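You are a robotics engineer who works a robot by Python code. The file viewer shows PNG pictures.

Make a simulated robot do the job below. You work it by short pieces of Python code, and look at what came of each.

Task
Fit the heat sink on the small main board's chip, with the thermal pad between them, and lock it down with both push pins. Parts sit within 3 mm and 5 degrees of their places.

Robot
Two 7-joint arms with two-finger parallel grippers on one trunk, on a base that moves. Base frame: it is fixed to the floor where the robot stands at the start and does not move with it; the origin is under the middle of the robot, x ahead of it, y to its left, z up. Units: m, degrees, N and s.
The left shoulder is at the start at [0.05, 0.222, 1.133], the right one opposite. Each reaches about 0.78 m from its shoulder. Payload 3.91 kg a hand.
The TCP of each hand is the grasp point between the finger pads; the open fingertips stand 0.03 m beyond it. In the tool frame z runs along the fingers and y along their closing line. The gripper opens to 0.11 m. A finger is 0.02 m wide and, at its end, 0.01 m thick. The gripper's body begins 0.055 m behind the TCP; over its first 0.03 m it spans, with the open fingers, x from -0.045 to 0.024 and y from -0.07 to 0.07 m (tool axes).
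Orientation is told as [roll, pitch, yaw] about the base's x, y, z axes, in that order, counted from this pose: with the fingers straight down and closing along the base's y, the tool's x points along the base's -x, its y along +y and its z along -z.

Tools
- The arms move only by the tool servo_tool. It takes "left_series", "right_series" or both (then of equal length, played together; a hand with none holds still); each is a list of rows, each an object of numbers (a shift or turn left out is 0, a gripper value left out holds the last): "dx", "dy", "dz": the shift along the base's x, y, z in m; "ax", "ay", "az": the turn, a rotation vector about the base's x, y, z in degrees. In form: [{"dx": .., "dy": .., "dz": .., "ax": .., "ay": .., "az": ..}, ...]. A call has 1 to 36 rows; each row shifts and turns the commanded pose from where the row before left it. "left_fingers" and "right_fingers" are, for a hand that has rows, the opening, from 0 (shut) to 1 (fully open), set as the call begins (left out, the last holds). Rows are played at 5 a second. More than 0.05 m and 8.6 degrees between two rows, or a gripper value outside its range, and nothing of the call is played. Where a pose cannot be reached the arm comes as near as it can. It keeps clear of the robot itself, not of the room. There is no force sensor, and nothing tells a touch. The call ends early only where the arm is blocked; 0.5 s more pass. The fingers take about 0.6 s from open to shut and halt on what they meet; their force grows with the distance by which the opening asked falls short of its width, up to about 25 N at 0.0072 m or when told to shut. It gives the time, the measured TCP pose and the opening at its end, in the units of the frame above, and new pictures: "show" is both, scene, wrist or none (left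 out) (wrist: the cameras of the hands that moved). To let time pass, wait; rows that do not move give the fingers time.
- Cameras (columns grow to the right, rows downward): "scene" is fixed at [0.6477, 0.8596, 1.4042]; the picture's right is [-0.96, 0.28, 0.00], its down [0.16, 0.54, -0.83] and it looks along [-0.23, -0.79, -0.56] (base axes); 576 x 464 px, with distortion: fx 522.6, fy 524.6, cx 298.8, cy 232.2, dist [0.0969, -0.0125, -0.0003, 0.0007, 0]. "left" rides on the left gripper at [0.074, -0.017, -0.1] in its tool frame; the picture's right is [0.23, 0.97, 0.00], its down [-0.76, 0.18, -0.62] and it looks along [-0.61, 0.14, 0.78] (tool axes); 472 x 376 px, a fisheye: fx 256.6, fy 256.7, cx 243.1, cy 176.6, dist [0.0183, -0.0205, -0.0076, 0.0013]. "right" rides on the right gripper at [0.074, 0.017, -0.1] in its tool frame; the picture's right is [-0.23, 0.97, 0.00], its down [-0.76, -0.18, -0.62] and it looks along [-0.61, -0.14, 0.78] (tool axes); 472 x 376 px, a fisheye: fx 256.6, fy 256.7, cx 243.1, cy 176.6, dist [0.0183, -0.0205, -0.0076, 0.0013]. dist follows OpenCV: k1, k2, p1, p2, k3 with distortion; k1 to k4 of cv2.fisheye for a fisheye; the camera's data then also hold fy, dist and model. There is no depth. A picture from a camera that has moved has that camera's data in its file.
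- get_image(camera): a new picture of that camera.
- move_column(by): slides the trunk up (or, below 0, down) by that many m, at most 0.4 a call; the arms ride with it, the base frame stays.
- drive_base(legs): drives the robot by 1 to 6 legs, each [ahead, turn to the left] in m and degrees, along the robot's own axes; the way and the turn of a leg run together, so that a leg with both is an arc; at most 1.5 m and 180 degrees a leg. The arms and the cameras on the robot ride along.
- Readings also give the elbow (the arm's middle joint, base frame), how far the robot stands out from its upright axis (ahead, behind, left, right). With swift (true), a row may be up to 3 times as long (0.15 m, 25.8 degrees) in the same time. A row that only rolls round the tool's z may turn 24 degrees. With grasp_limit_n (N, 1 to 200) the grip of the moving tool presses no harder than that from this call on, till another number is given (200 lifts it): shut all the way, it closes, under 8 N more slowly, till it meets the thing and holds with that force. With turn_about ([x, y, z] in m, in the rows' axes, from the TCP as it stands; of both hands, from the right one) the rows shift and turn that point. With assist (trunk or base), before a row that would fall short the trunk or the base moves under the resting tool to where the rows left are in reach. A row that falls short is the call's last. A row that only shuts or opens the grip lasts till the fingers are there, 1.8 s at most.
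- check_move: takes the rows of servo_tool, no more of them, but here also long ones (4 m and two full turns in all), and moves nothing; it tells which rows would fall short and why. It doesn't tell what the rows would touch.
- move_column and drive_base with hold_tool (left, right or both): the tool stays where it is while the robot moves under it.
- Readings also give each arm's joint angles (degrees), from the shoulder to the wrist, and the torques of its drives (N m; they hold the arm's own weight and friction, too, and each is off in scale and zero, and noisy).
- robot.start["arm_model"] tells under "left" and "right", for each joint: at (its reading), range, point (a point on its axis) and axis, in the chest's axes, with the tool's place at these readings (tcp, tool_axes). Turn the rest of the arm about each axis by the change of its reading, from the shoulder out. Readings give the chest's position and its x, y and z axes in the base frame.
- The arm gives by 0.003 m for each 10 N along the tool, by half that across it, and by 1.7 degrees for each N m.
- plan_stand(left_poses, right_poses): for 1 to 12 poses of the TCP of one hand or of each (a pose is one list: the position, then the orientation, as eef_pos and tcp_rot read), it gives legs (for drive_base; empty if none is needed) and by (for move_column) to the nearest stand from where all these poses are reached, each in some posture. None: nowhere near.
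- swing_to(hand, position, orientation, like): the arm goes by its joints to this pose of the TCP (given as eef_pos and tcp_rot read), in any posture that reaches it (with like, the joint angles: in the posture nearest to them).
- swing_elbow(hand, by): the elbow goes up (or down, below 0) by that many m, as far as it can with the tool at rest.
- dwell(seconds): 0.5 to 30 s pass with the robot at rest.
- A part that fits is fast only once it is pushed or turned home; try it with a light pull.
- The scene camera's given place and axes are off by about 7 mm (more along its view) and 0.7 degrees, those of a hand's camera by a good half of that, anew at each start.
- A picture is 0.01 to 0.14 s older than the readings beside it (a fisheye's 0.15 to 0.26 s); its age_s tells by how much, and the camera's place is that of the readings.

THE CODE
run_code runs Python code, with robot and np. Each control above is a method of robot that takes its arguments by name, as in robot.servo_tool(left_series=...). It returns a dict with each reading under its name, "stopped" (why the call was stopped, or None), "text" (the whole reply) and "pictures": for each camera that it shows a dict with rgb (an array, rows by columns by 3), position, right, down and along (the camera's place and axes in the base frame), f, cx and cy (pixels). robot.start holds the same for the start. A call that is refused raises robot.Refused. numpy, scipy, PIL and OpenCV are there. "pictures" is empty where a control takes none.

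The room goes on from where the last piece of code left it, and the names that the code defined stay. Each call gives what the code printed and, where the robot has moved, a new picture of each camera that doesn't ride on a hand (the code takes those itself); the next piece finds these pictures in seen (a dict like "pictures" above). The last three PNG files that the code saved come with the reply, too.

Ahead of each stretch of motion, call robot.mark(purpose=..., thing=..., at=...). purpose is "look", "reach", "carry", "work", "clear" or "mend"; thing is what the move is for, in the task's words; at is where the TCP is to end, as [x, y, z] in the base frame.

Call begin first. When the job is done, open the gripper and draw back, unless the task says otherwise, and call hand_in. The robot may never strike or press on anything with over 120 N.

Request:
begin()

```text
The code runs in /workdir/runs/start0.
t: 0.0
left_eef_pos: [0.2729, 0.2981, 1.1454]
left_tcp_rot: [-0.1, 0.1, 0.1]
left_finger_gap: 0.1099
left_joint angles: [9.7, 123.5, 20.2, 124.1, -45.6, 93.3, -141.1]
left_joint torques: [4.11, 6.33, 3.81, -3.9, 0.07, -0.02, 0.03]
left_elbow: [0.0399, 0.4649, 1.303]
right_eef_pos: [0.3406, -0.0291, 1.1489]
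right_tcp_rot: [-0.1, 0.0, 0.0]
right_finger_gap: 0.1101
right_joint angles: [109.3, 18.2, -71.4, 100.5, -66.1, 109.5, -90.3]
right_joint torques: [9.96, -0.45, 4.16, -2.36, 0.06, 0.01, -0.18]
right_elbow: [0.3167, -0.297, 1.2319]
trunk travel left (down, up): [-0.375, 0.107]
robot x, y, heading: [-0.0027, -0.0008, -0.2]
stands out: [0.394, 0.293, 0.541, 0.357]
chest position: [0.0003, -0.001, 1.1321]
chest axes: [[1.0, 0.0, 0.0], [0.0, 1.0, 0.0], [0.0, 0.0, 1.0]]
at 0 s; pictures: scene
```

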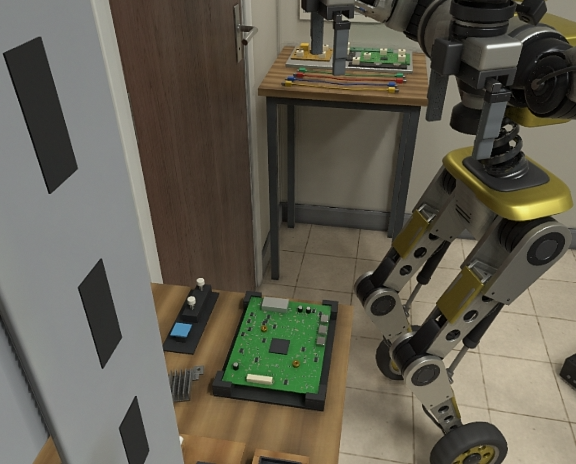

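```python
from PIL import Image
import cv2, json
print(robot.start.keys())
for k,v in robot.start.items():
    if k not in('pictures',): print(k, v)
P={}
for c in ['scene','left','right']:
    r=robot.get_image(camera=c)
    p=r['pictures'][c]; P[c]=p
    print(c,{k:v for k,v in p.items() if k!='rgb'})
    im=Image.fromarray(p['rgb']); im=im.resize((im.width*2,im.height*2),Image.LANCZOS); im.save(c+'.png')
```

```text
dict_keys(['stopped', 'text', 't', 'left_eef_pos', 'left_tcp_rot', 'left_finger_gap', 'left_joint angles', 'left_joint torques', 'left_elbow', 'right_eef_pos', 'right_tcp_rot', 'right_finger_gap', 'right_joint angles', 'right_joint torques', 'right_elbow', 'trunk travel left (down, up)', 'robot x, y, heading', 'stands out', 'chest position', 'chest axes', 'pictures', 'arm_model'])
stopped None
text t: 0.0
left_eef_pos: [0.2729, 0.2981, 1.1454]
left_tcp_rot: [-0.1, 0.1, 0.1]
left_finger_gap: 0.1099
left_joint angles: [9.7, 123.5, 20.2, 124.1, -45.6, 93.3, -141.1]
left_joint torques: [4.11, 6.33, 3.81, -3.9, 0.07, -0.02, 0.03]
left_elbow: [0.0399, 0.4649, 1.303]
right_eef_pos: [0.3406, -0.0291, 1.1489]
right_tcp_rot: [-0.1, 0.0, 0.0]
right_finger_gap: 0.1101
right_joint angles: [109.3, 18.2, -71.4, 100.5, -66.1, 109.5, -90.3]
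right_joint torques: [9.96, -0.45, 4.16, -2.36, 0.06, 0.01, -0.18]
right_elbow: [0.3167, -0.297, 1.2319]
trunk travel left (down, up): [-0.375, 0.107]
robot x, y, heading: [-0.0027, -0.0008, -0.2]
stands out: [0.394, 0.293, 0.541, 0.357]
chest position: [0.0003, -0.001, 1.1321]
chest axes: [[1.0, 0.0, 0.0], [0.0, 1.0, 0.0], [0.0, 0.0, 1.0]]
t 0.0
left_eef_pos [0.2729, 0.2981, 1.1454]
left_tcp_rot [-0.1, 0.1, 0.1]
left_finger_gap 0.1099
left_joint angles [9.7, 123.5, 20.2, 124.1, -45.6, 93.3, -141.1]
left_joint torques [4.11, 6.33, 3.81, -3.9, 0.07, -0.02, 0.03]
left_elbow [0.0399, 0.4649, 1.303]
right_eef_pos [0.3406, -0.0291, 1.1489]
right_tcp_rot [-0.1, 0.0, 0.0]
right_finger_gap 0.1101
right_joint angles [109.3, 18.2, -71.4, 100.5, -66.1, 109.5, -90.3]
right_joint torques [9.96, -0.45, 4.16, -2.36, 0.06, 0.01, -0.18]
right_elbow [0.3167, -0.297, 1.2319]
trunk travel left (down, up) [-0.375, 0.107]
robot x, y, heading [-0.0027, -0.0008, -0.2]
stands out [0.394, 0.293, 0.541, 0.357]
chest position [0.0003, -0.001, 1.1321]
chest axes [[1.0, 0.0, 0.0], [0.0, 1.0, 0.0], [0.0, 0.0, 1.0]]
arm_model {'left': {'at': [9.67, 123.54, 20.17, 124.15, -45.58, 93.31, -141.13], 'range': [[-66.0, 170.0], [-23.0, 147.0], [-147.0, 147.0], [2.0, 144.0], [-164.0, 164.0], [-115.0, 115.0], [-172.0, 172.0]], 'point': [[0.05, 0.1578, 0.0], [0.05, 0.2222, 0.0], [0.0417, 0.2967, 0.0486], [0.0399, 0.4665, 0.1709], [0.1199, 0.4205, 0.1903], [0.2723, 0.298, 0.2019], [0.2723, 0.2979, 0.1469]], 'axis': [[0.0, -1.0, 0.0], [0.9858, 0.0, 0.168], [0.0929, -0.8335, -0.5447], [0.4713, 0.5187, -0.7133], [-0.778, 0.6255, -0.0592], [0.6266, 0.7793, -0.0006], [-0.0008, 0.0014, 1.0]], 'slides': [False, False, False, False, False, False, False], 'tcp': [0.2724, 0.2977, 0.0119], 'tool_axes': [[-1.0, -0.0012, -0.0008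], [-0.0012, 1.0, -0.0014], [0.0008, -0.0014, -1.0]]}, 'right': {'at': [109.32, 18.16, -71.37, 100.54, -66.06, 109.55, -90.34], 'range': [[-66.0, 170.0], [-23.0, 147.0], [-147.0, 147.0], [2.0, 144.0], [-164.0, 164.0], [-115.0, 115.0], [-172.0, 172.0]], 'point': [[0.05, -0.1578, 0.0], [0.05, -0.2222, 0.0], [0.1301, -0.2501, 0.0281], [0.3203, -0.297, 0.1015], [0.3392, -0.213, 0.14], [0.3404, -0.0285, 0.2056], [0.3403, -0.0285, 0.1506]], 'axis': [[0.0, -1.0, 0.0], [0.3308, 0.0, -0.9437], [0.8967, -0.3117, 0.3143], [-0.4074, -0.3035, 0.8613], [0.0062, 0.9422, 0.335], [-1.0, 0.0065, 0.0003], [-0.0003, 0.0004, -1.0]], 'slides': [False, False, False, False, False, False, False], 'tcp': [0.3403, -0.0284, 0.0156], 'tool_axes': [[-1.0, 0.0006, 0.0003], [0.0006, 1.0, 0.0004], [-0.0003, 0.0004, -1.0]]}}
scene {'position': array([0.6477, 0.8596, 1.4042]), 'right': array([-0.9613,  0.2755,  0.    ]), 'down': array([ 0.1554,  0.542 , -0.8259]), 'along': array([-0.2275, -0.7939, -0.5639]), 'f': 522.6, 'cx': 298.8, 'cy': 232.2, 'fy': 524.6, 'dist': array([ 0.0969, -0.0125, -0.0003,  0.0007,  0.    ]), 'model': 'radial', 'age_s': 0.118}
left {'position': array([0.1998, 0.2795, 1.2448]), 'right': array([-0.2274,  0.9738, -0.001 ]), 'down': array([0.7613, 0.1784, 0.6233]), 'along': array([ 0.6072,  0.141 , -0.7819]), 'f': 256.6, 'cx': 243.1, 'cy': 176.6, 'fy': 256.7, 'dist': array([ 0.0183, -0.0205, -0.0076,  0.0013]), 'model': 'fisheye', 'age_s': 0.185}
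right {'position': array([ 0.2649, -0.0114,  1.2501]), 'right': array([ 2.272e-01,  9.738e-01, -3.000e-04]), 'down': array([ 0.7606, -0.1773,  0.6246]), 'along': array([ 0.6082, -0.1421, -0.781 ]), 'f': 256.6, 'cx': 243.1, 'cy': 176.6, 'fy': 256.7, 'dist': array([ 0.0183, -0.0205, -0.0076,  0.0013]), 'model': 'fisheye', 'age_s': 0.217}
at 0 s; pictures: scene.png, left.png, right.png
```

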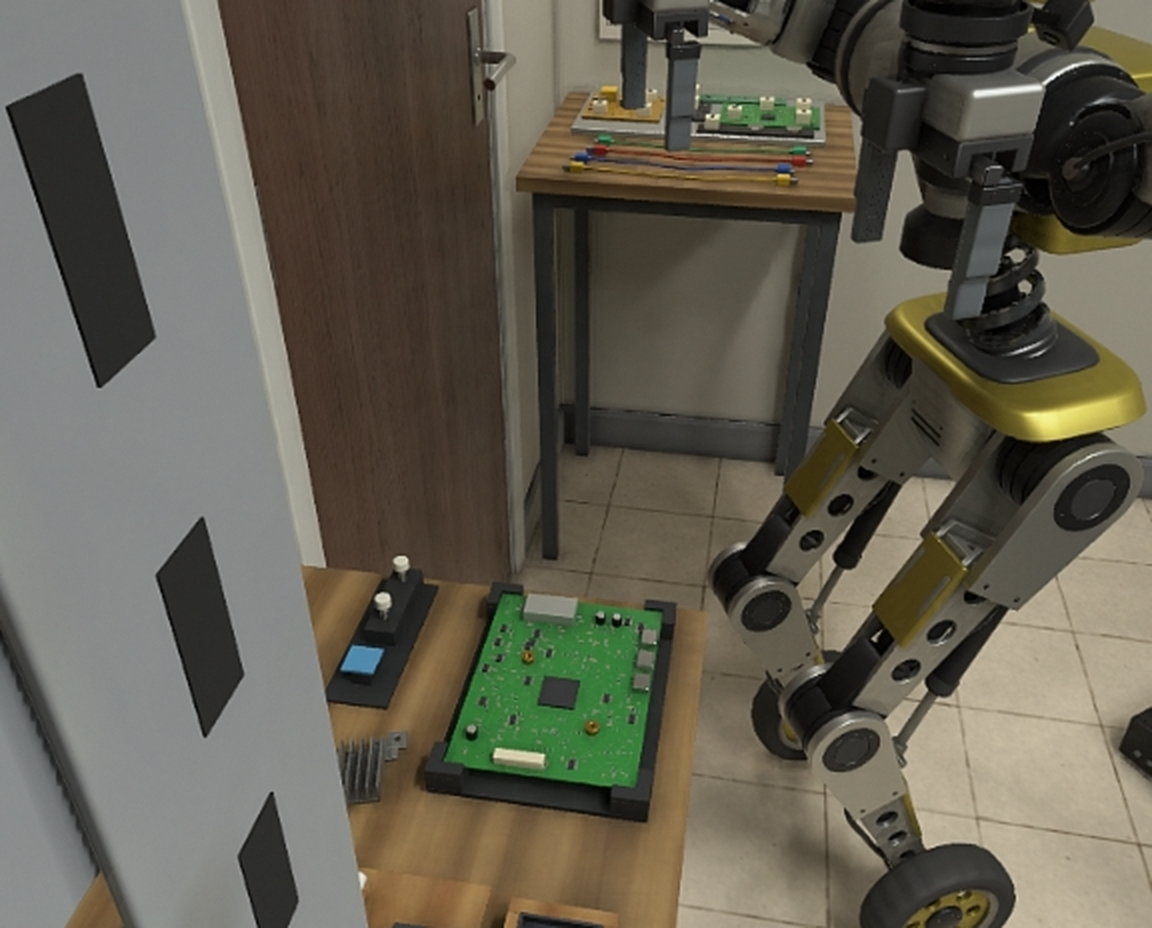

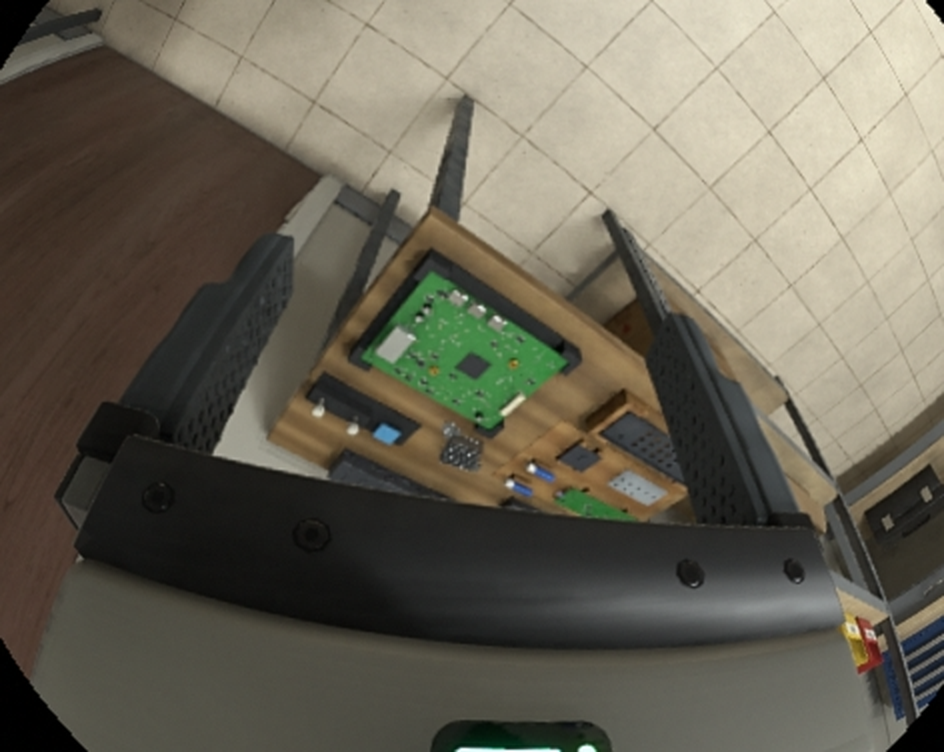

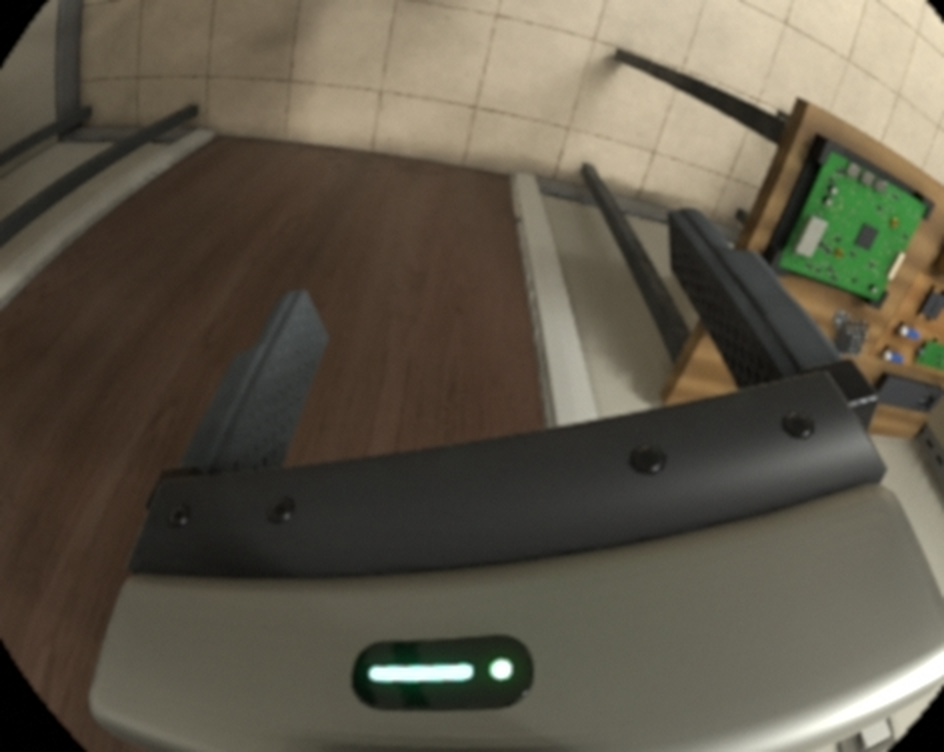

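```python
from scipy.spatial.transform import Rotation as Rot
def Kof(p): return np.array([[p['f'],0,p['cx']],[0,p['fy'],p['cy']],[0,0,1.]])
def Rof(p):
    M=np.array([p['right'],p['down'],p['along']],float).T
    u,s,vt=np.linalg.svd(M); return u@vt
def ray(p,uv):
    pt=np.array(uv,float).reshape(1,1,2)
    if p['model']=='fisheye': n=cv2.fisheye.undistortPoints(pt,Kof(p),np.array(p['dist'],float))
    else: n=cv2.undistortPoints(pt,Kof(p),np.array(p['dist'],float))
    d=Rof(p)@np.array([n[0,0,0],n[0,0,1],1.]); return np.array(p['position'],float),d/np.linalg.norm(d)
def proj(p,X):
    X=np.atleast_2d(np.array(X,float)); c=(X-p['position'])@Rof(p)
    if p['model']=='fisheye': uv,_=cv2.fisheye.projectPoints(c.reshape(-1,1,3),np.zeros(3),np.zeros(3),Kof(p),np.array(p['dist'],float))
    else: uv,_=cv2.projectPoints(c.reshape(-1,1,3),np.zeros(3),np.zeros(3),Kof(p),np.array(p['dist'],float))
    return uv.reshape(-1,2)
def onz(p,uv,z):
    o,d=ray(p,uv); return o+d*(z-o[2])/d[2]
def tri(obs):
    A=np.zeros((3,3));b=np.zeros(3);rs=[ray(p,uv) for p,uv in obs]
    for o,d in rs:
        M=np.eye(3)-np.outer(d,d);A+=M;b+=M@o
    X=np.linalg.solve(A,b)
    return X,[float(np.linalg.norm(np.cross(X-o,d))) for o,d in rs]
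def crop(p,x0,y0,x1,y1,s,name,pts=None,grid=10):
    from PIL import ImageDraw
    im=Image.fromarray(p['rgb']).crop((x0,y0,x1,y1)).resize(((x1-x0)*s,(y1-y0)*s),Image.BICUBIC)
    d=ImageDraw.Draw(im)
    if grid:
      for x in range((x0//grid+1)*grid,x1,grid):
        X=(x-x0+.5)*s; d.line([(X,0),(X,6)],fill=(255,255,0)); 
        if x%(grid*2)==0:d.text((X-8,8),str(x),fill=(255,255,0))
      for y in range((y0//grid+1)*grid,y1,grid):
        Y=(y-y0+.5)*s; d.line([(0,Y),(6,Y)],fill=(255,255,0)); 
        if y%(grid*2)==0:d.text((8,Y-5),str(y),fill=(255,255,0))
    if pts is not None:
        for u,v in pts:
            X=(u-x0+.5)*s;Y=(v-y0+.5)*s
            d.line([(X-4,Y),(X+4,Y)],fill=(255,0,0));d.line([(X,Y-4),(X,Y+4)],fill=(255,0,0))
    im.save(name)
P0=dict(P)
crop(P['scene'],150,265,360,425,6,'a.png')
crop(P['left'],130,95,350,275,6,'b.png')
crop(P['right'],360,40,472,220,6,'c.png')
```

```text
at 0 s; pictures: a.png, b.png, c.png
```

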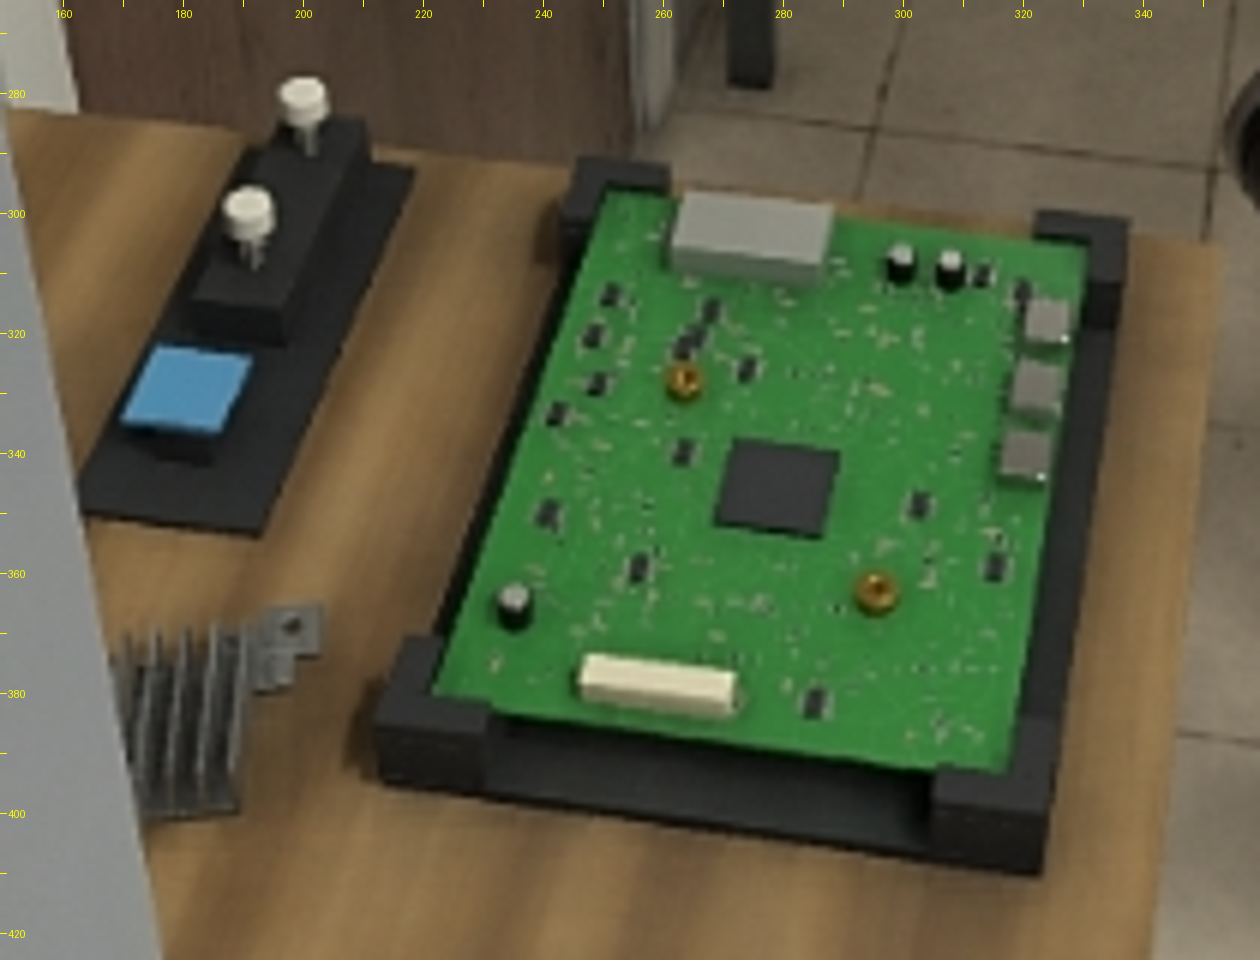

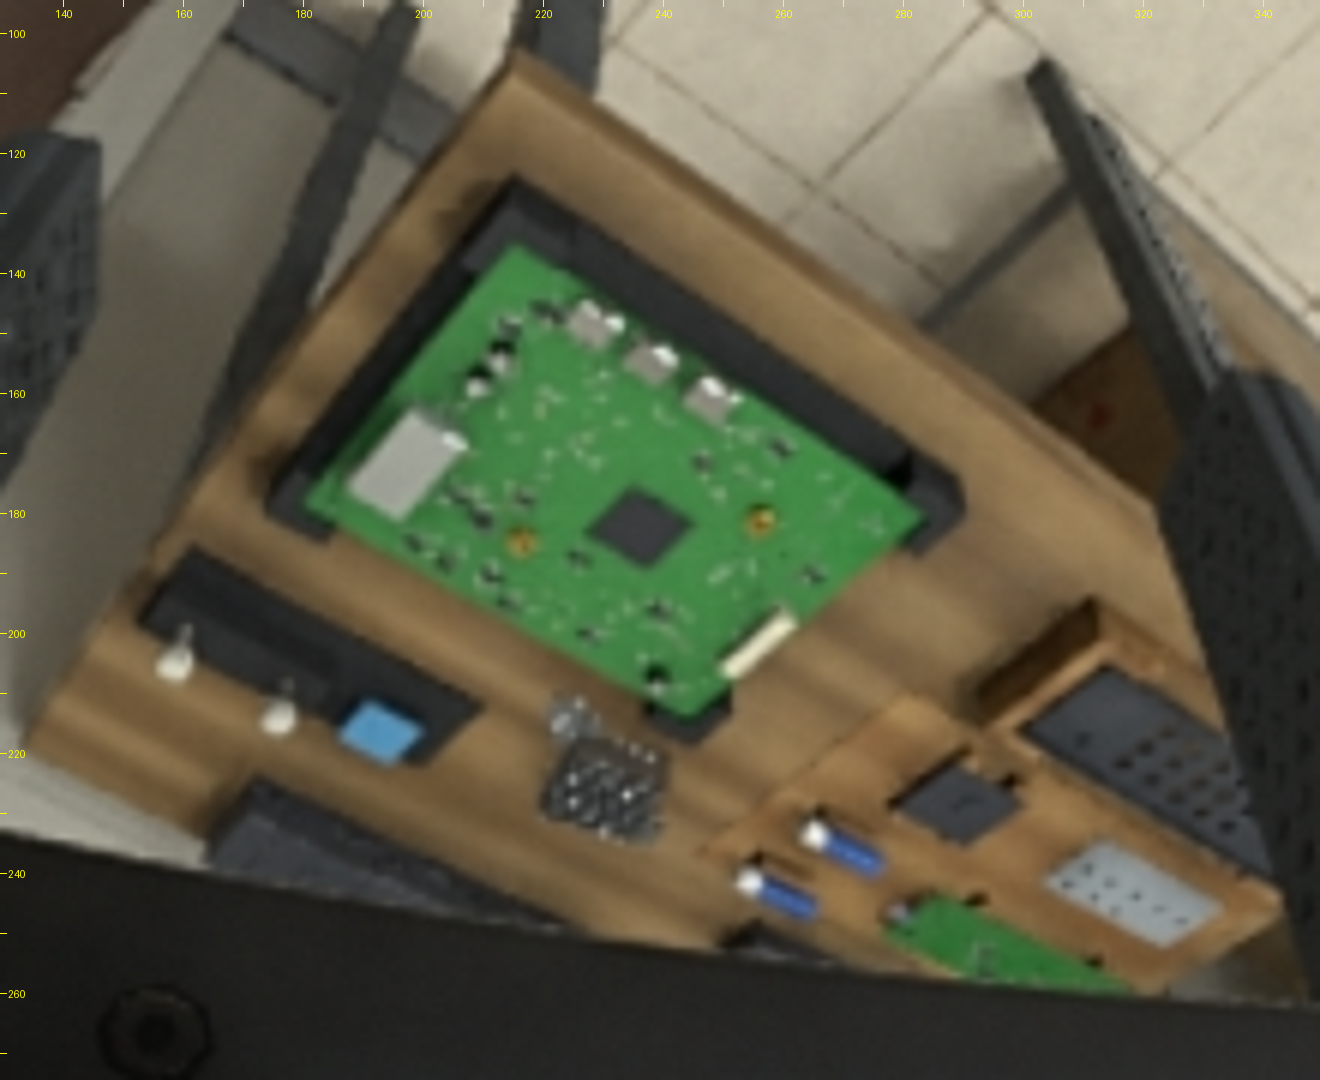

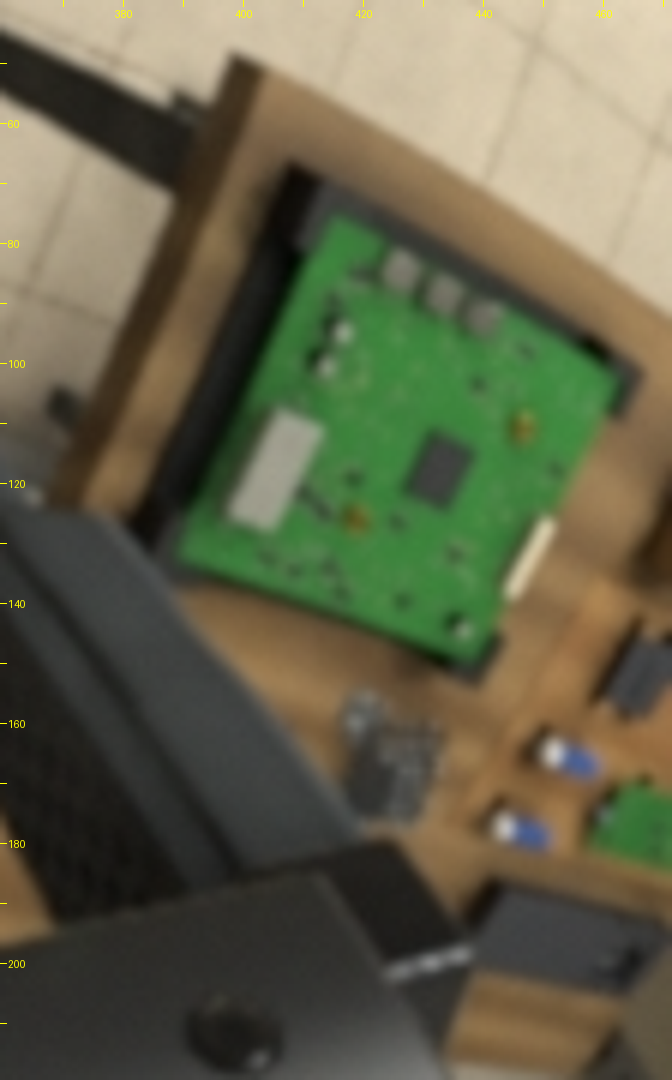

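```python
def S(X,Y): return (P0['scene'],(150+X/6-.5,265+Y/6-.5))
def L(X,Y): return (P0['left'],(130+X/6-.5,95+Y/6-.5))
def R_(X,Y): return (P0['right'],(360+X/6-.5,40+Y/6-.5))
np.set_printoptions(precision=4,suppress=True,linewidth=150)
obs={'chip':[S(777,485),L(639,527),R_(439,468)],
'sockA':[S(685,378),L(522,543),R_(356,519)],
'sockB':[S(877,590),L(760,522),R_(524,427)],
'pad':[S(187,388),L(380,732)],
'pin1':[S(303,93),L(174,667)],
'pin2':[S(248,203),L(278,720)],
'ear':[S(292,625),L(570,718),R_(364,712)],
'bc1':[S(607,192),L(304,502),R_(178,556)],
'bc2':[S(1087,248),L(517,244),R_(338,212)],
'bc3':[S(1007,772),L(924,515),R_(620,378)],
'bc4':[S(432,694),L(686,718),R_(478,662)],
'tcorner':[S(1220,243),L(517,65),R_(265,72)],
}
for k,o in obs.items():
    print(k,*tri(o)); 
    if len(o)==3: print('    SL',tri(o[:2])[0],'LR',tri(o[1:])[0])
```

```text
chip [0.5263 0.3389 0.8409] [0.002247186708058097, 0.004497496456085243, 0.005771664727168168]
    SL [0.5284 0.3408 0.8449] LR [0.5264 0.3403 0.8392]
sockA [0.5404 0.3008 0.8436] [0.00227469347569401, 0.004542278005495923, 0.0056995616055749865]
    SL [0.5422 0.303  0.8478] LR [0.5413 0.3024 0.8409]
sockB [0.5127 0.378  0.843 ] [0.0017374326890750042, 0.004770542977845071, 0.005770224548825961]
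    SL [0.5149 0.3798 0.847 ] LR [0.5127 0.3791 0.8417]
pad [0.6603 0.2638 0.8394] [0.0010875396634246438, 0.0010875396634246915]
pin1 [0.6197 0.1857 0.8624] [0.0012272964710697517, 0.0012272964710696337]
pin2 [0.6386 0.2258 0.8621] [0.0013882472093442503, 0.0013882472093443956]
ear [0.6431 0.3355 0.8254] [0.0025649056665188598, 0.00361086946135494, 0.005078004182558567]
    SL [0.6443 0.3371 0.8291] LR [0.6437 0.337  0.8232]
bc1 [0.5441 0.2254 0.8414] [0.0029851456490663226, 0.0025036813148652877, 0.004440562221813675]
    SL [0.5459 0.2264 0.8438] LR [0.5433 0.2264 0.8404]
bc2 [0.4274 0.2807 0.8415] [0.0021619328481835213, 0.003916092408457232, 0.005304892447951416]
    SL [0.4299 0.2823 0.8445] LR [0.4266 0.2814 0.8409]
bc3 [0.4985 0.4322 0.8401] [0.0015457085106903756, 0.005376866509331162, 0.006197215094586192]
    SL [0.501  0.4341 0.8446] LR [0.4987 0.4335 0.8387]
bc4 [0.6154 0.3776 0.8414] [0.0021306158880433387, 0.003213873785956717, 0.004913245241263366]
    SL [0.6173 0.3783 0.844 ] LR [0.6129 0.3771 0.8427]
tcorner [0.3837 0.2674 0.8185] [0.003215110115878239, 0.004556485328749402, 0.0032715938440903815]
    SL [0.3845 0.2702 0.8228] LR [0.3863 0.2713 0.8084]
at 0 s; pictures: none, as the robot has not moved
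```

```python
sc=P0['scene']
def ony(p,uv,y):
    o,d=ray(p,uv); return o+d*(y-o[1])/d[1]
for nm,uv in dict(lknee=(425,373),lkneefront=(403,370),lwheel=(476,461),rknee=(384,303),hipfront=(445,160),lhip=(546,247)).items():
    print(nm,[ony(sc,uv,y) for y in ((0.15,0.2,0.25,0.3) if nm[0]=='l' else (-0.15,-0.1,-0.05))])
poses=[[0.66,0.264,0.868,0,0,-25],[0.527,0.34,0.872,0,0,-25],[0.67,0.37,0.86,0,0,10],[0.67,0.37,0.93,0,0,10],[0.62,0.186,0.885,0,0,-25],[0.5135,0.379,0.88,0,0,-25],[0.527,0.34,0.88,0,0,-45]]
print(robot.plan_stand(left_poses=poses))
# sink corners in scene picture
for nm,XY,z in [('baseNear',(240,812),0.821),('finTopNear',(205,765),0.845),('finTopFar',(215,622),0.845),('earc1',(325,603),.826),('earc2',(322,652),.826),('earc3',(265,608),.826)]:
    print(nm,onz(*S(*XY),z))
for XY in [(252,354),(158,343),(120,422),(218,430)]: print('pad',onz(*S(*XY),0.8394))
for XY in [(735,437),(840,450),(822,533),(713,519)]: print('chip',onz(*S(*XY),0.845))
```

```text
lknee [array([0.1432, 0.15  , 0.4537]), array([0.1787, 0.2   , 0.5207]), array([0.2143, 0.25  , 0.5877]), array([0.2498, 0.3   , 0.6547])]
lkneefront [array([0.2011, 0.15  , 0.4812]), array([0.2326, 0.2   , 0.5463]), array([0.264 , 0.25  , 0.6113]), array([0.2955, 0.3   , 0.6763])]
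lwheel [array([-0.0707,  0.15  ,  0.0316]), array([-0.02  ,  0.2   ,  0.1283]), array([0.0306, 0.25  , 0.225 ]), array([0.0812, 0.3   , 0.3217])]
rknee [array([ 0.1064, -0.15  ,  0.3969]), array([ 0.1332, -0.1   ,  0.4468]), array([ 0.16  , -0.05  ,  0.4966])]
hipfront [array([-0.0092, -0.15  ,  0.8285]), array([ 0.0233, -0.1   ,  0.857 ]), array([ 0.0558, -0.05  ,  0.8855])]
lhip [array([-0.0806,  0.15  ,  0.7649]), array([-0.0293,  0.2   ,  0.81  ]), array([0.022, 0.25 , 0.855]), array([0.0733, 0.3   , 0.9   ])]
{'stopped': None, 'text': 'legs: [[0.225, 0.0]]\nby: 0.0', 'legs': [[0.225, 0.0]], 'by': 0.0, 'pictures': {}}
baseNear [0.6619 0.3787 0.821 ]
finTopNear [0.6673 0.3841 0.845 ]
finTopFar [0.6614 0.3449 0.845 ]
earc1 [0.6365 0.329  0.826 ]
earc2 [0.639  0.3435 0.826 ]
earc3 [0.6502 0.3265 0.826 ]
pad [0.6441 0.2551 0.8394]
pad [0.6664 0.2444 0.8394]
pad [0.6777 0.2696 0.8394]
pad [0.6549 0.2792 0.8394]
chip [0.5346 0.3226 0.845 ]
chip [0.5111 0.3338 0.845 ]
chip [0.5221 0.3581 0.845 ]
chip [0.5458 0.3468 0.845 ]
at 0 s; pictures: scene
```

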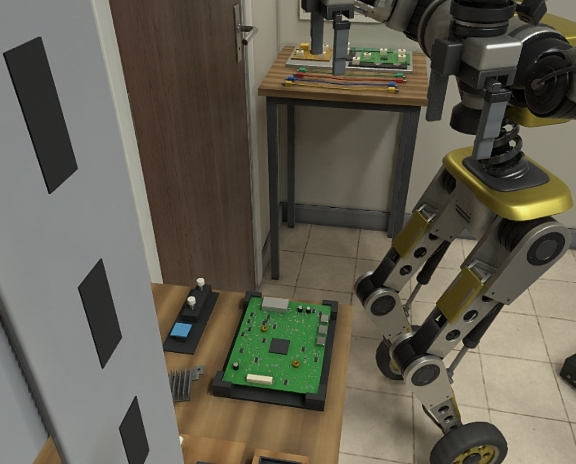

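```python
l0=P0['left'];r0=P0['right']
print('table leg foot',tri([(l0,(233,49)),(r0,(309,27))]), onz(l0,(233,49),0), onz(r0,(309,27),0))
print('back leg foot',onz(l0,(197,96),0), onz(r0,(294,83),0))
print('door bottom',onz(r0,(255,87),0),onz(r0,(108,68),0),onz(r0,(180,73),0))
print('other table feet',onz(r0,(97,55),0),onz(r0,(44,56),0),onz(sc,(275,279),0))
print('table far corner',onz(l0,(134,218),0.82), 'far front',onz(l0,(412,260),.82))
print('dark thing',onz(l0,(172,224),0.82),onz(l0,(164,238),0.82),onz(l0,(228,249),0.82))
crop(P0['right'],412,150,472,280,8,'a.png')
crop(P0['left'],200,195,260,250,16,'b.png')
crop(P0['scene'],155,355,215,410,16,'c.png')
```

```text
table leg foot (array([ 0.4442,  0.2831, -0.0801]), [0.0014340163433329415, 0.0014340163433328112]) [0.4281 0.2826 0.    ] [0.4347 0.2657 0.    ]
back leg foot [0.7052 0.1532 0.    ] [0.708  0.1486 0.    ]
door bottom [ 0.6899 -0.0494  0.    ] [ 0.3646 -0.7651  0.    ] [ 0.5227 -0.3952  0.    ]
other table feet [ 0.2717 -0.7984  0.    ] [ 0.1106 -1.1551  0.    ] [ 0.2734 -0.8104  0.    ]
table far corner [0.7309 0.1081 0.82  ] far front [0.777  1.0709 0.82  ]
dark thing [0.7246 0.2124 0.82  ] [0.7929 0.1913 0.82  ] [0.7943 0.374  0.82  ]
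at 0 s; pictures: a.png, b.png, c.png
```

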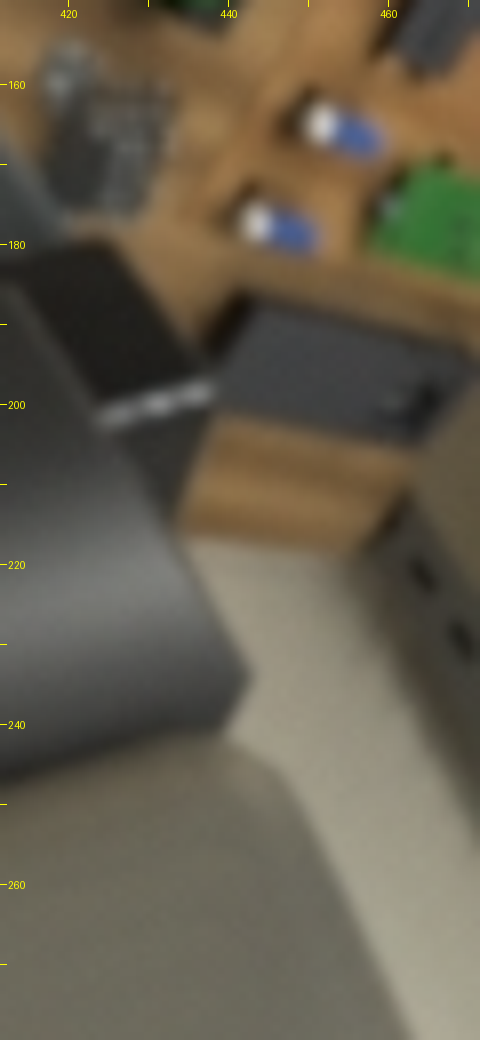

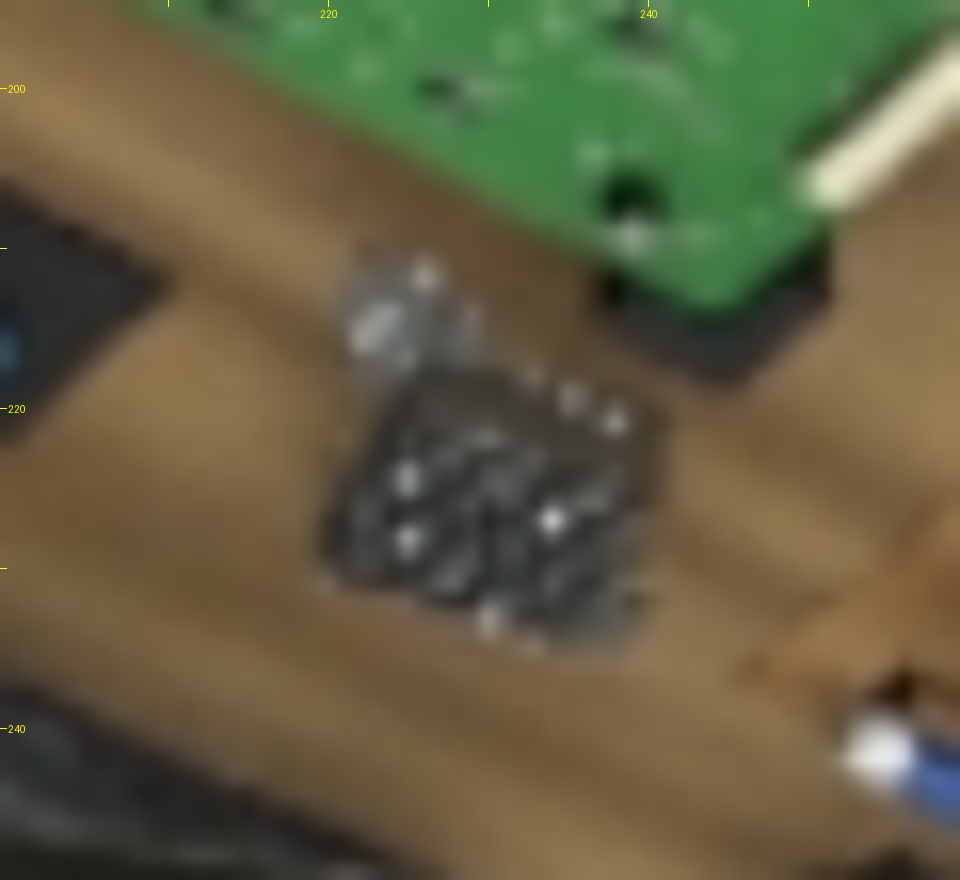

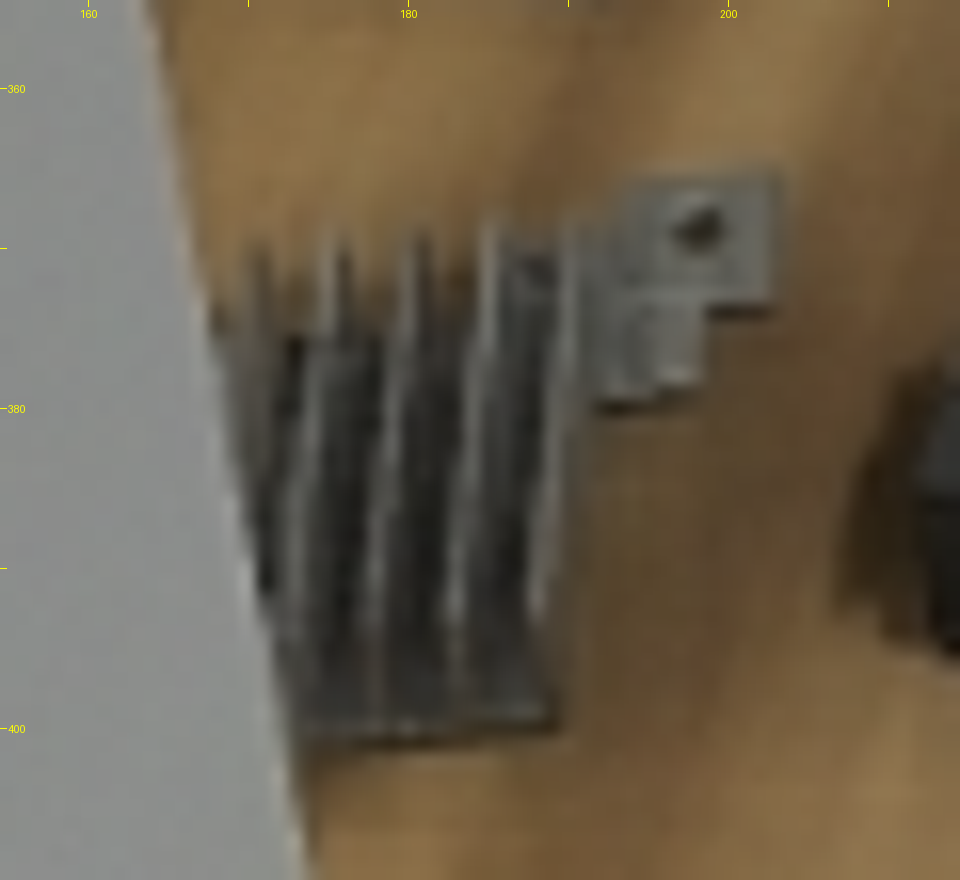

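```python
LOG=[]
def snap(r=None,cams=('left','scene')):
    out={}
    for c in cams:
        g=robot.get_image(camera=c); out[c]=g['pictures'][c]
    out['r']=r if r is not None else g
    out['g']=g
    LOG.append(out); return out
def show(r):
    print('stopped',r['stopped'],'t',r.get('t'))
    for k in ['left_eef_pos','left_tcp_rot','left_finger_gap','left_joint angles','left_joint torques','left_elbow','chest position']:
        print(' ',k,r.get(k))
LOG.append({'left':P0['left'],'scene':P0['scene'],'r':robot.start})
robot.mark(purpose='reach',thing='thermal pad',at=[0.47,0.20,1.145])
r=robot.drive_base(legs=[[0.14,-15]])
print(r['text'])
o=snap(r)
print(o['g']['text'])
crop(o['left'],0,0,472,376,3,'a.png',grid=20)
```

```text
t: 1.9
left_eef_pos: [0.4784, 0.1981, 1.1461]
left_tcp_rot: [-0.1, 0.0, -15.0]
left_finger_gap: 0.1099
left_joint angles: [9.7, 123.5, 20.2, 124.2, -45.6, 93.3, -141.1]
left_joint torques: [4.63, 5.82, 3.74, -3.53, 0.06, 0.01, 0.02]
left_elbow: [0.2998, 0.4205, 1.3047]
right_eef_pos: [0.4593, -0.134, 1.1484]
right_tcp_rot: [0.0, 0.0, -15.1]
right_finger_gap: 0.1101
right_joint angles: [109.3, 18.2, -71.4, 100.6, -66.1, 109.5, -90.3]
right_joint torques: [9.96, -0.65, 4.18, -2.45, 0.06, 0.0, -0.19]
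right_elbow: [0.37, -0.3906, 1.2327]
trunk travel left (down, up): [-0.375, 0.107]
robot x, y, heading: [0.1371, -0.0207, -14.9]
stands out: [0.394, 0.293, 0.541, 0.358]
chest position: [0.1385, -0.019, 1.1332]
chest axes: [[0.9657, -0.2596, -0.0001], [0.2596, 0.9657, 0.0], [0.0001, -0.0001, 1.0]]
taken
at 2 s; pictures: scene, a.png
```

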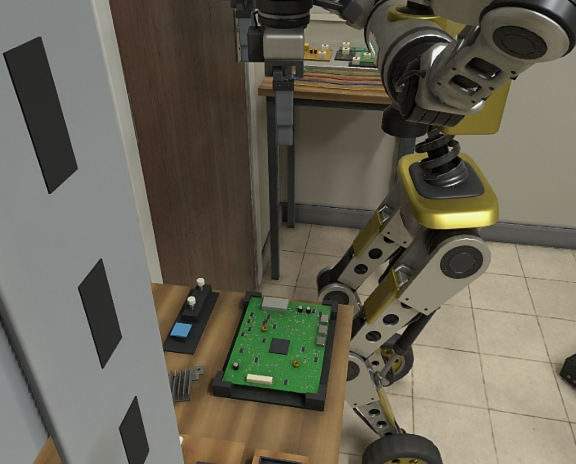

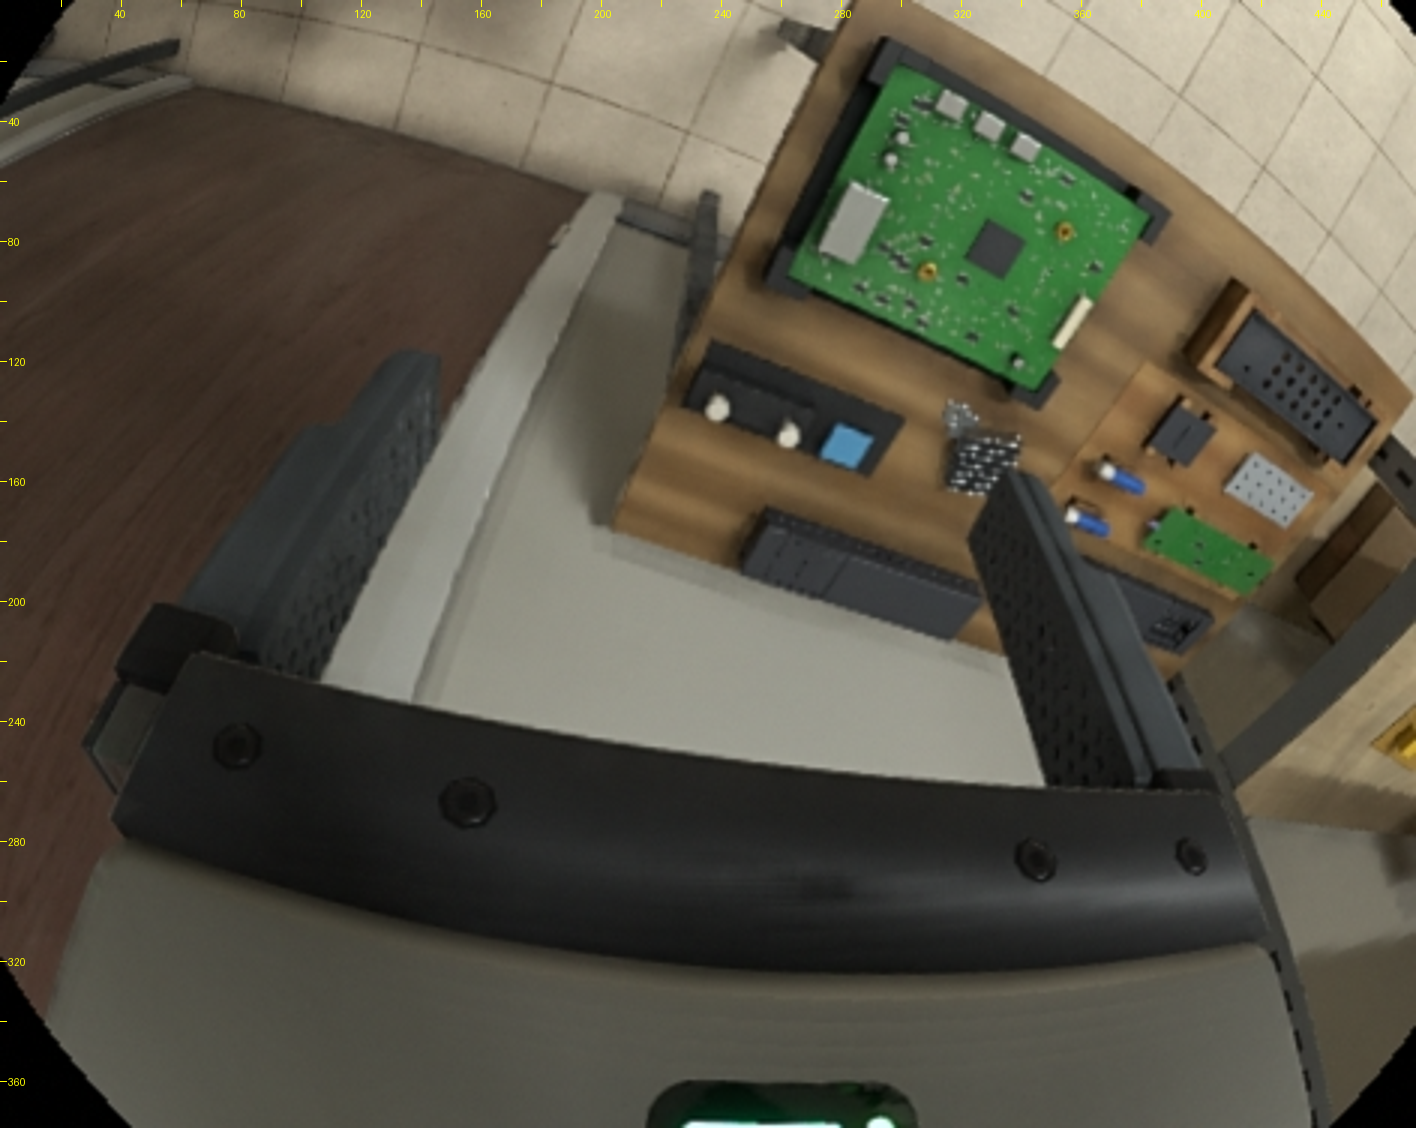

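```python
R0=np.diag([-1.,1,-1])
def Rtool(rpy): return Rot.from_euler('xyz',rpy,degrees=True).as_matrix()@R0
def pose(r): return np.array(r['left_eef_pos'],float),Rtool(r['left_tcp_rot'])
for o in LOG:
    p,Rm=pose(o['r']); c=o['left']
    print(Rm.T@(c['position']-p), (Rm.T@Rof(c)).T.ravel())
def rows_path(p0,Ra,wps,n=None,vmax=0.035,wmax=7.0,ease=True):
    # wps: list of (pos,rpy); smooth path through them
    from scipy.interpolate import PchipInterpolator
    Ps=[np.array(p0,float)]+[np.array(w[0],float) for w in wps]
    Rs=[Rot.from_matrix(Ra)]+[Rot.from_matrix(Rtool(w[1])) for w in wps]
    rv=[np.zeros(3)]
    for a,b in zip(Rs[:-1],Rs[1:]): rv.append(rv[-1]+(b*a.inv()).as_rotvec())
    cost=[max(np.linalg.norm(Ps[i+1]-Ps[i])/vmax,np.degrees(np.linalg.norm(rv[i+1]-rv[i]))/wmax,1e-3) for i in range(len(wps))]
    s=np.concatenate([[0],np.cumsum(cost)])
    if n is None: n=int(np.ceil(s[-1]*1.25))+1
    t=np.linspace(0,1,n+1)
    if ease and n>2:
        a=0.25; v=np.minimum(np.minimum((np.arange(n)+.5)/n/a,(n-np.arange(n)-.5)/n/a),1); t=np.concatenate([[0],np.cumsum(v)])/v.sum()
    fP=PchipInterpolator(s,np.array(Ps)); fR=PchipInterpolator(s,np.array(rv))
    PP=fP(t*s[-1]); RR=[Rot.from_rotvec(x)*Rs[0] for x in fR(t*s[-1])]; RR[-1]=Rs[-1]
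    rows=[]
    for i in range(n):
        d=PP[i+1]-PP[i]; w=np.degrees((RR[i+1]*RR[i].inv()).as_rotvec())
        rows.append(dict(dx=float(d[0]),dy=float(d[1]),dz=float(d[2]),ax=float(w[0]),ay=float(w[1]),az=float(w[2])))
    return rows
p,Rm=pose(r)
rows=rows_path(p,Rm,[([0.635,0.256,0.99],[0,0,60]),([0.66,0.264,0.87],[0,0,65])])
print(len(rows)); print(robot.check_move(left_series=rows)['text'])
def leg(a,b,yaw0,yaw1): 
    d=np.array(b)-np.array(a); return dict(dx=float(d[0]),dy=float(d[1]),dz=float(d[2]),az=float(yaw1-yaw0))
W=[(p,-15),([0.66,0.264,0.92],65),([0.66,0.264,0.87],65),([0.527,0.34,0.87],65),([0.678,0.356,0.92],80),([0.678,0.356,0.86],80),([0.527,0.34,0.9],155),([0.62,0.186,0.885],110),([0.541,0.302,0.885],110),([0.639,0.226,0.885],110),([0.513,0.379,0.885],110)]
print(robot.check_move(left_series=[leg(W[i][0],W[i+1][0],W[i][1],W[i+1][1]) for i in range(len(W)-1)])['text'])
```

```text
[ 0.0733 -0.0186 -0.0992] [ 0.2257  0.9742 -0.0003 -0.7605  0.176  -0.625  -0.6088  0.1413  0.7806]
[ 0.0733 -0.0171 -0.0992] [ 0.2269  0.9739 -0.0005 -0.7615  0.1771 -0.6236 -0.6072  0.1418  0.7818]
19
every row is in reach
every row is in reach
at 2 s; pictures: scene
```

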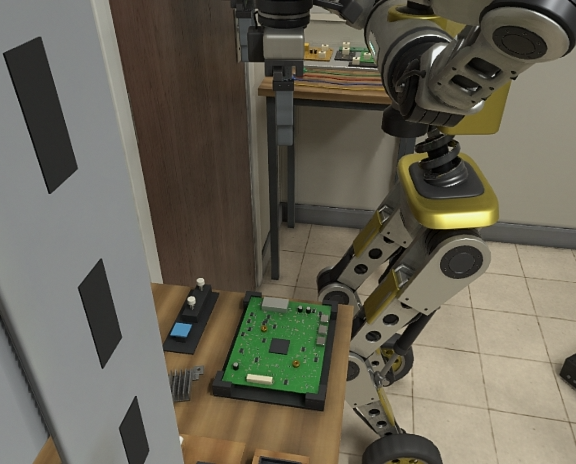

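```python
CMD={'p':p.copy(),'R':Rm.copy()}
def go(wps,fingers=None,n=None,vmax=0.035,wmax=7.0,frm=None,hold=0,pics=True,**kw):
    p0,Ra=(CMD['p'],CMD['R']) if frm is None else frm
    rows=rows_path(p0,Ra,wps,n=n,vmax=vmax,wmax=wmax)+[dict(dx=0.)]*hold
    a=dict(left_series=rows,**kw)
    if fingers is not None: a['left_fingers']=fingers
    r=robot.servo_tool(**a)
    CMD['p']=np.array(wps[-1][0],float); CMD['R']=Rtool(wps[-1][1])
    show(r); print('  rows',len(rows),'err mm',(np.array(r['left_eef_pos'])-CMD['p'])*1000)
    if pics:
        o=snap(r); o['cmd']=(CMD['p'].copy(),CMD['R'].copy()); print('  LOG',len(LOG)-1); return o
    return r
robot.mark(purpose='reach',thing='thermal pad',at=[0.66,0.264,0.868])
o=go([([0.645,0.259,0.965],[0,0,62])],fingers=0.42)
crop(o['left'],0,0,472,376,3,'a.png',grid=20)
```

```text
stopped None t 5.3
  left_eef_pos [0.6456, 0.2598, 0.9643]
  left_tcp_rot [0.2, -0.1, 61.7]
  left_finger_gap 0.046
  left_joint angles [-31.1, 130.6, 8.0, 99.4, -56.1, 59.8, -88.9]
  left_joint torques [10.86, 6.81, 4.43, -2.49, -0.04, -0.12, 0.02]
  left_elbow [0.4179, 0.369, 1.2908]
  chest position [0.1387, -0.019, 1.133]
  rows 15 err mm [ 0.6  0.8 -0.7]
  LOG 2
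at 5 s; pictures: scene, a.png
```

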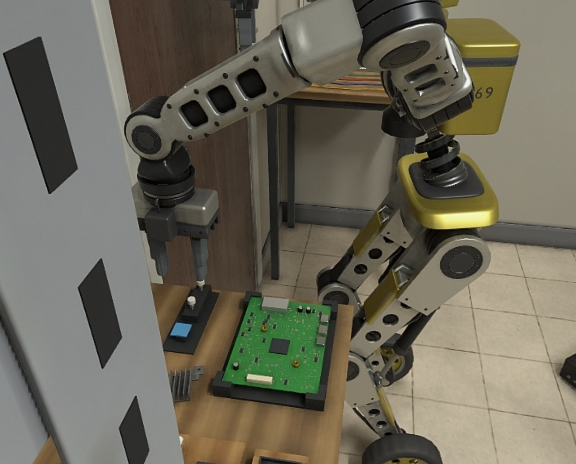

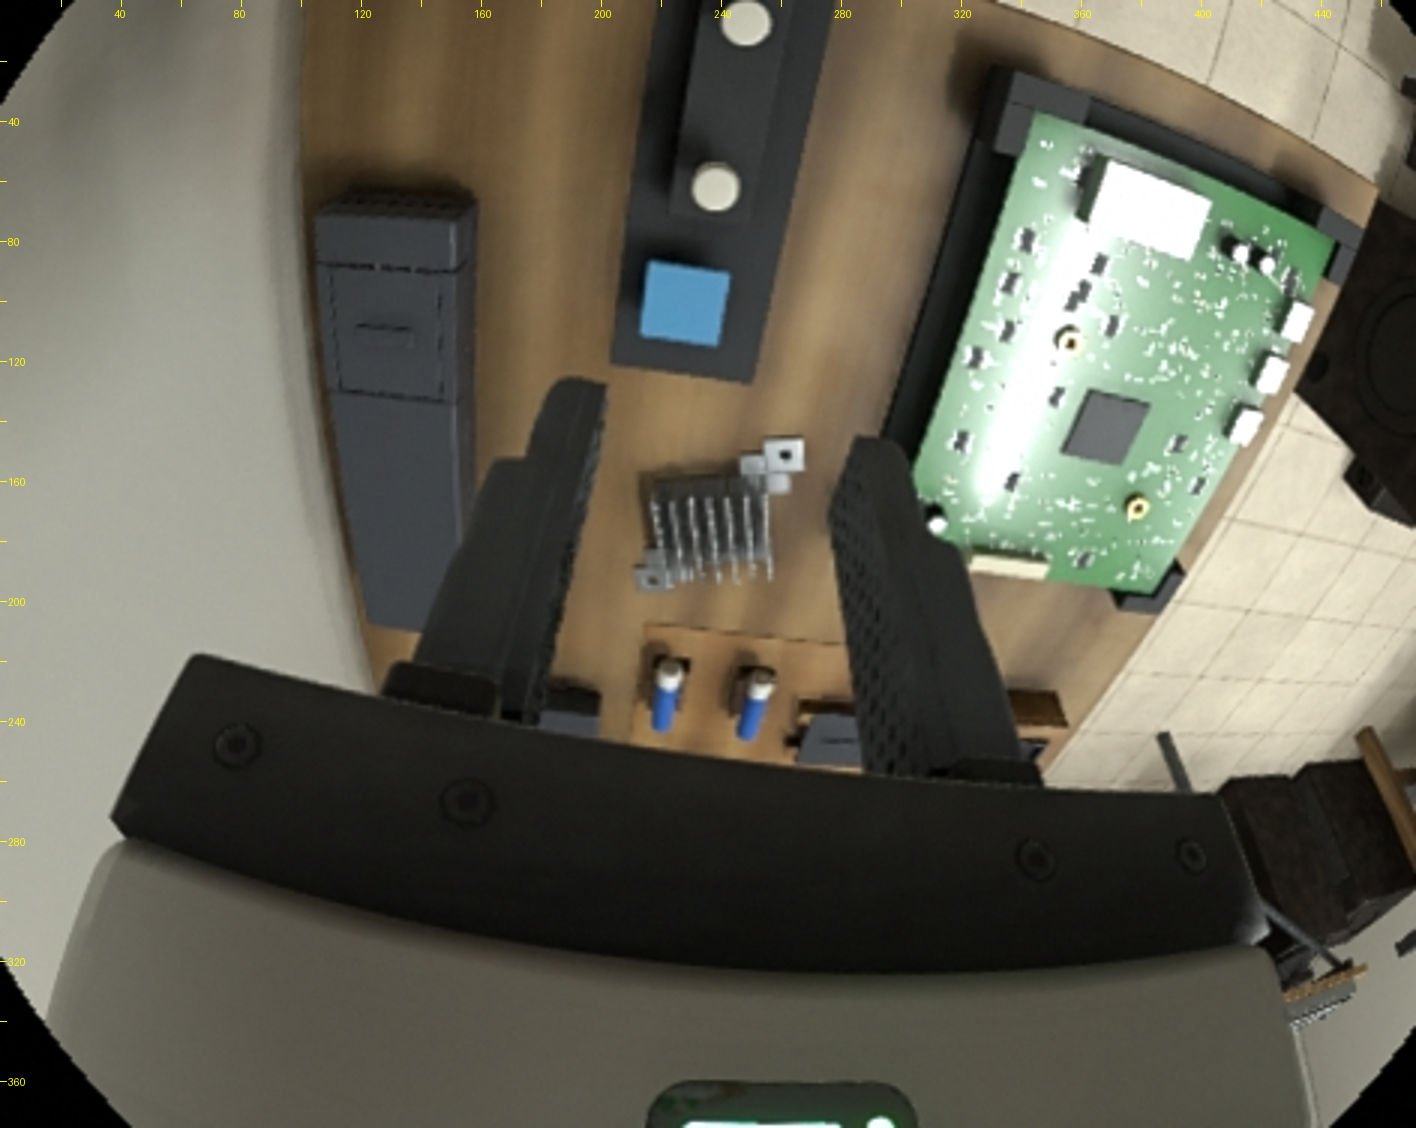

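```python
crop(LOG[2]['left'],170,0,310,205,7,'a.png')
crop(LOG[2]['left'],300,20,460,210,7,'b.png')
crop(LOG[1]['left'],220,5,400,175,7,'c.png')
```

```text
at 5 s; pictures: a.png, b.png, c.png
```

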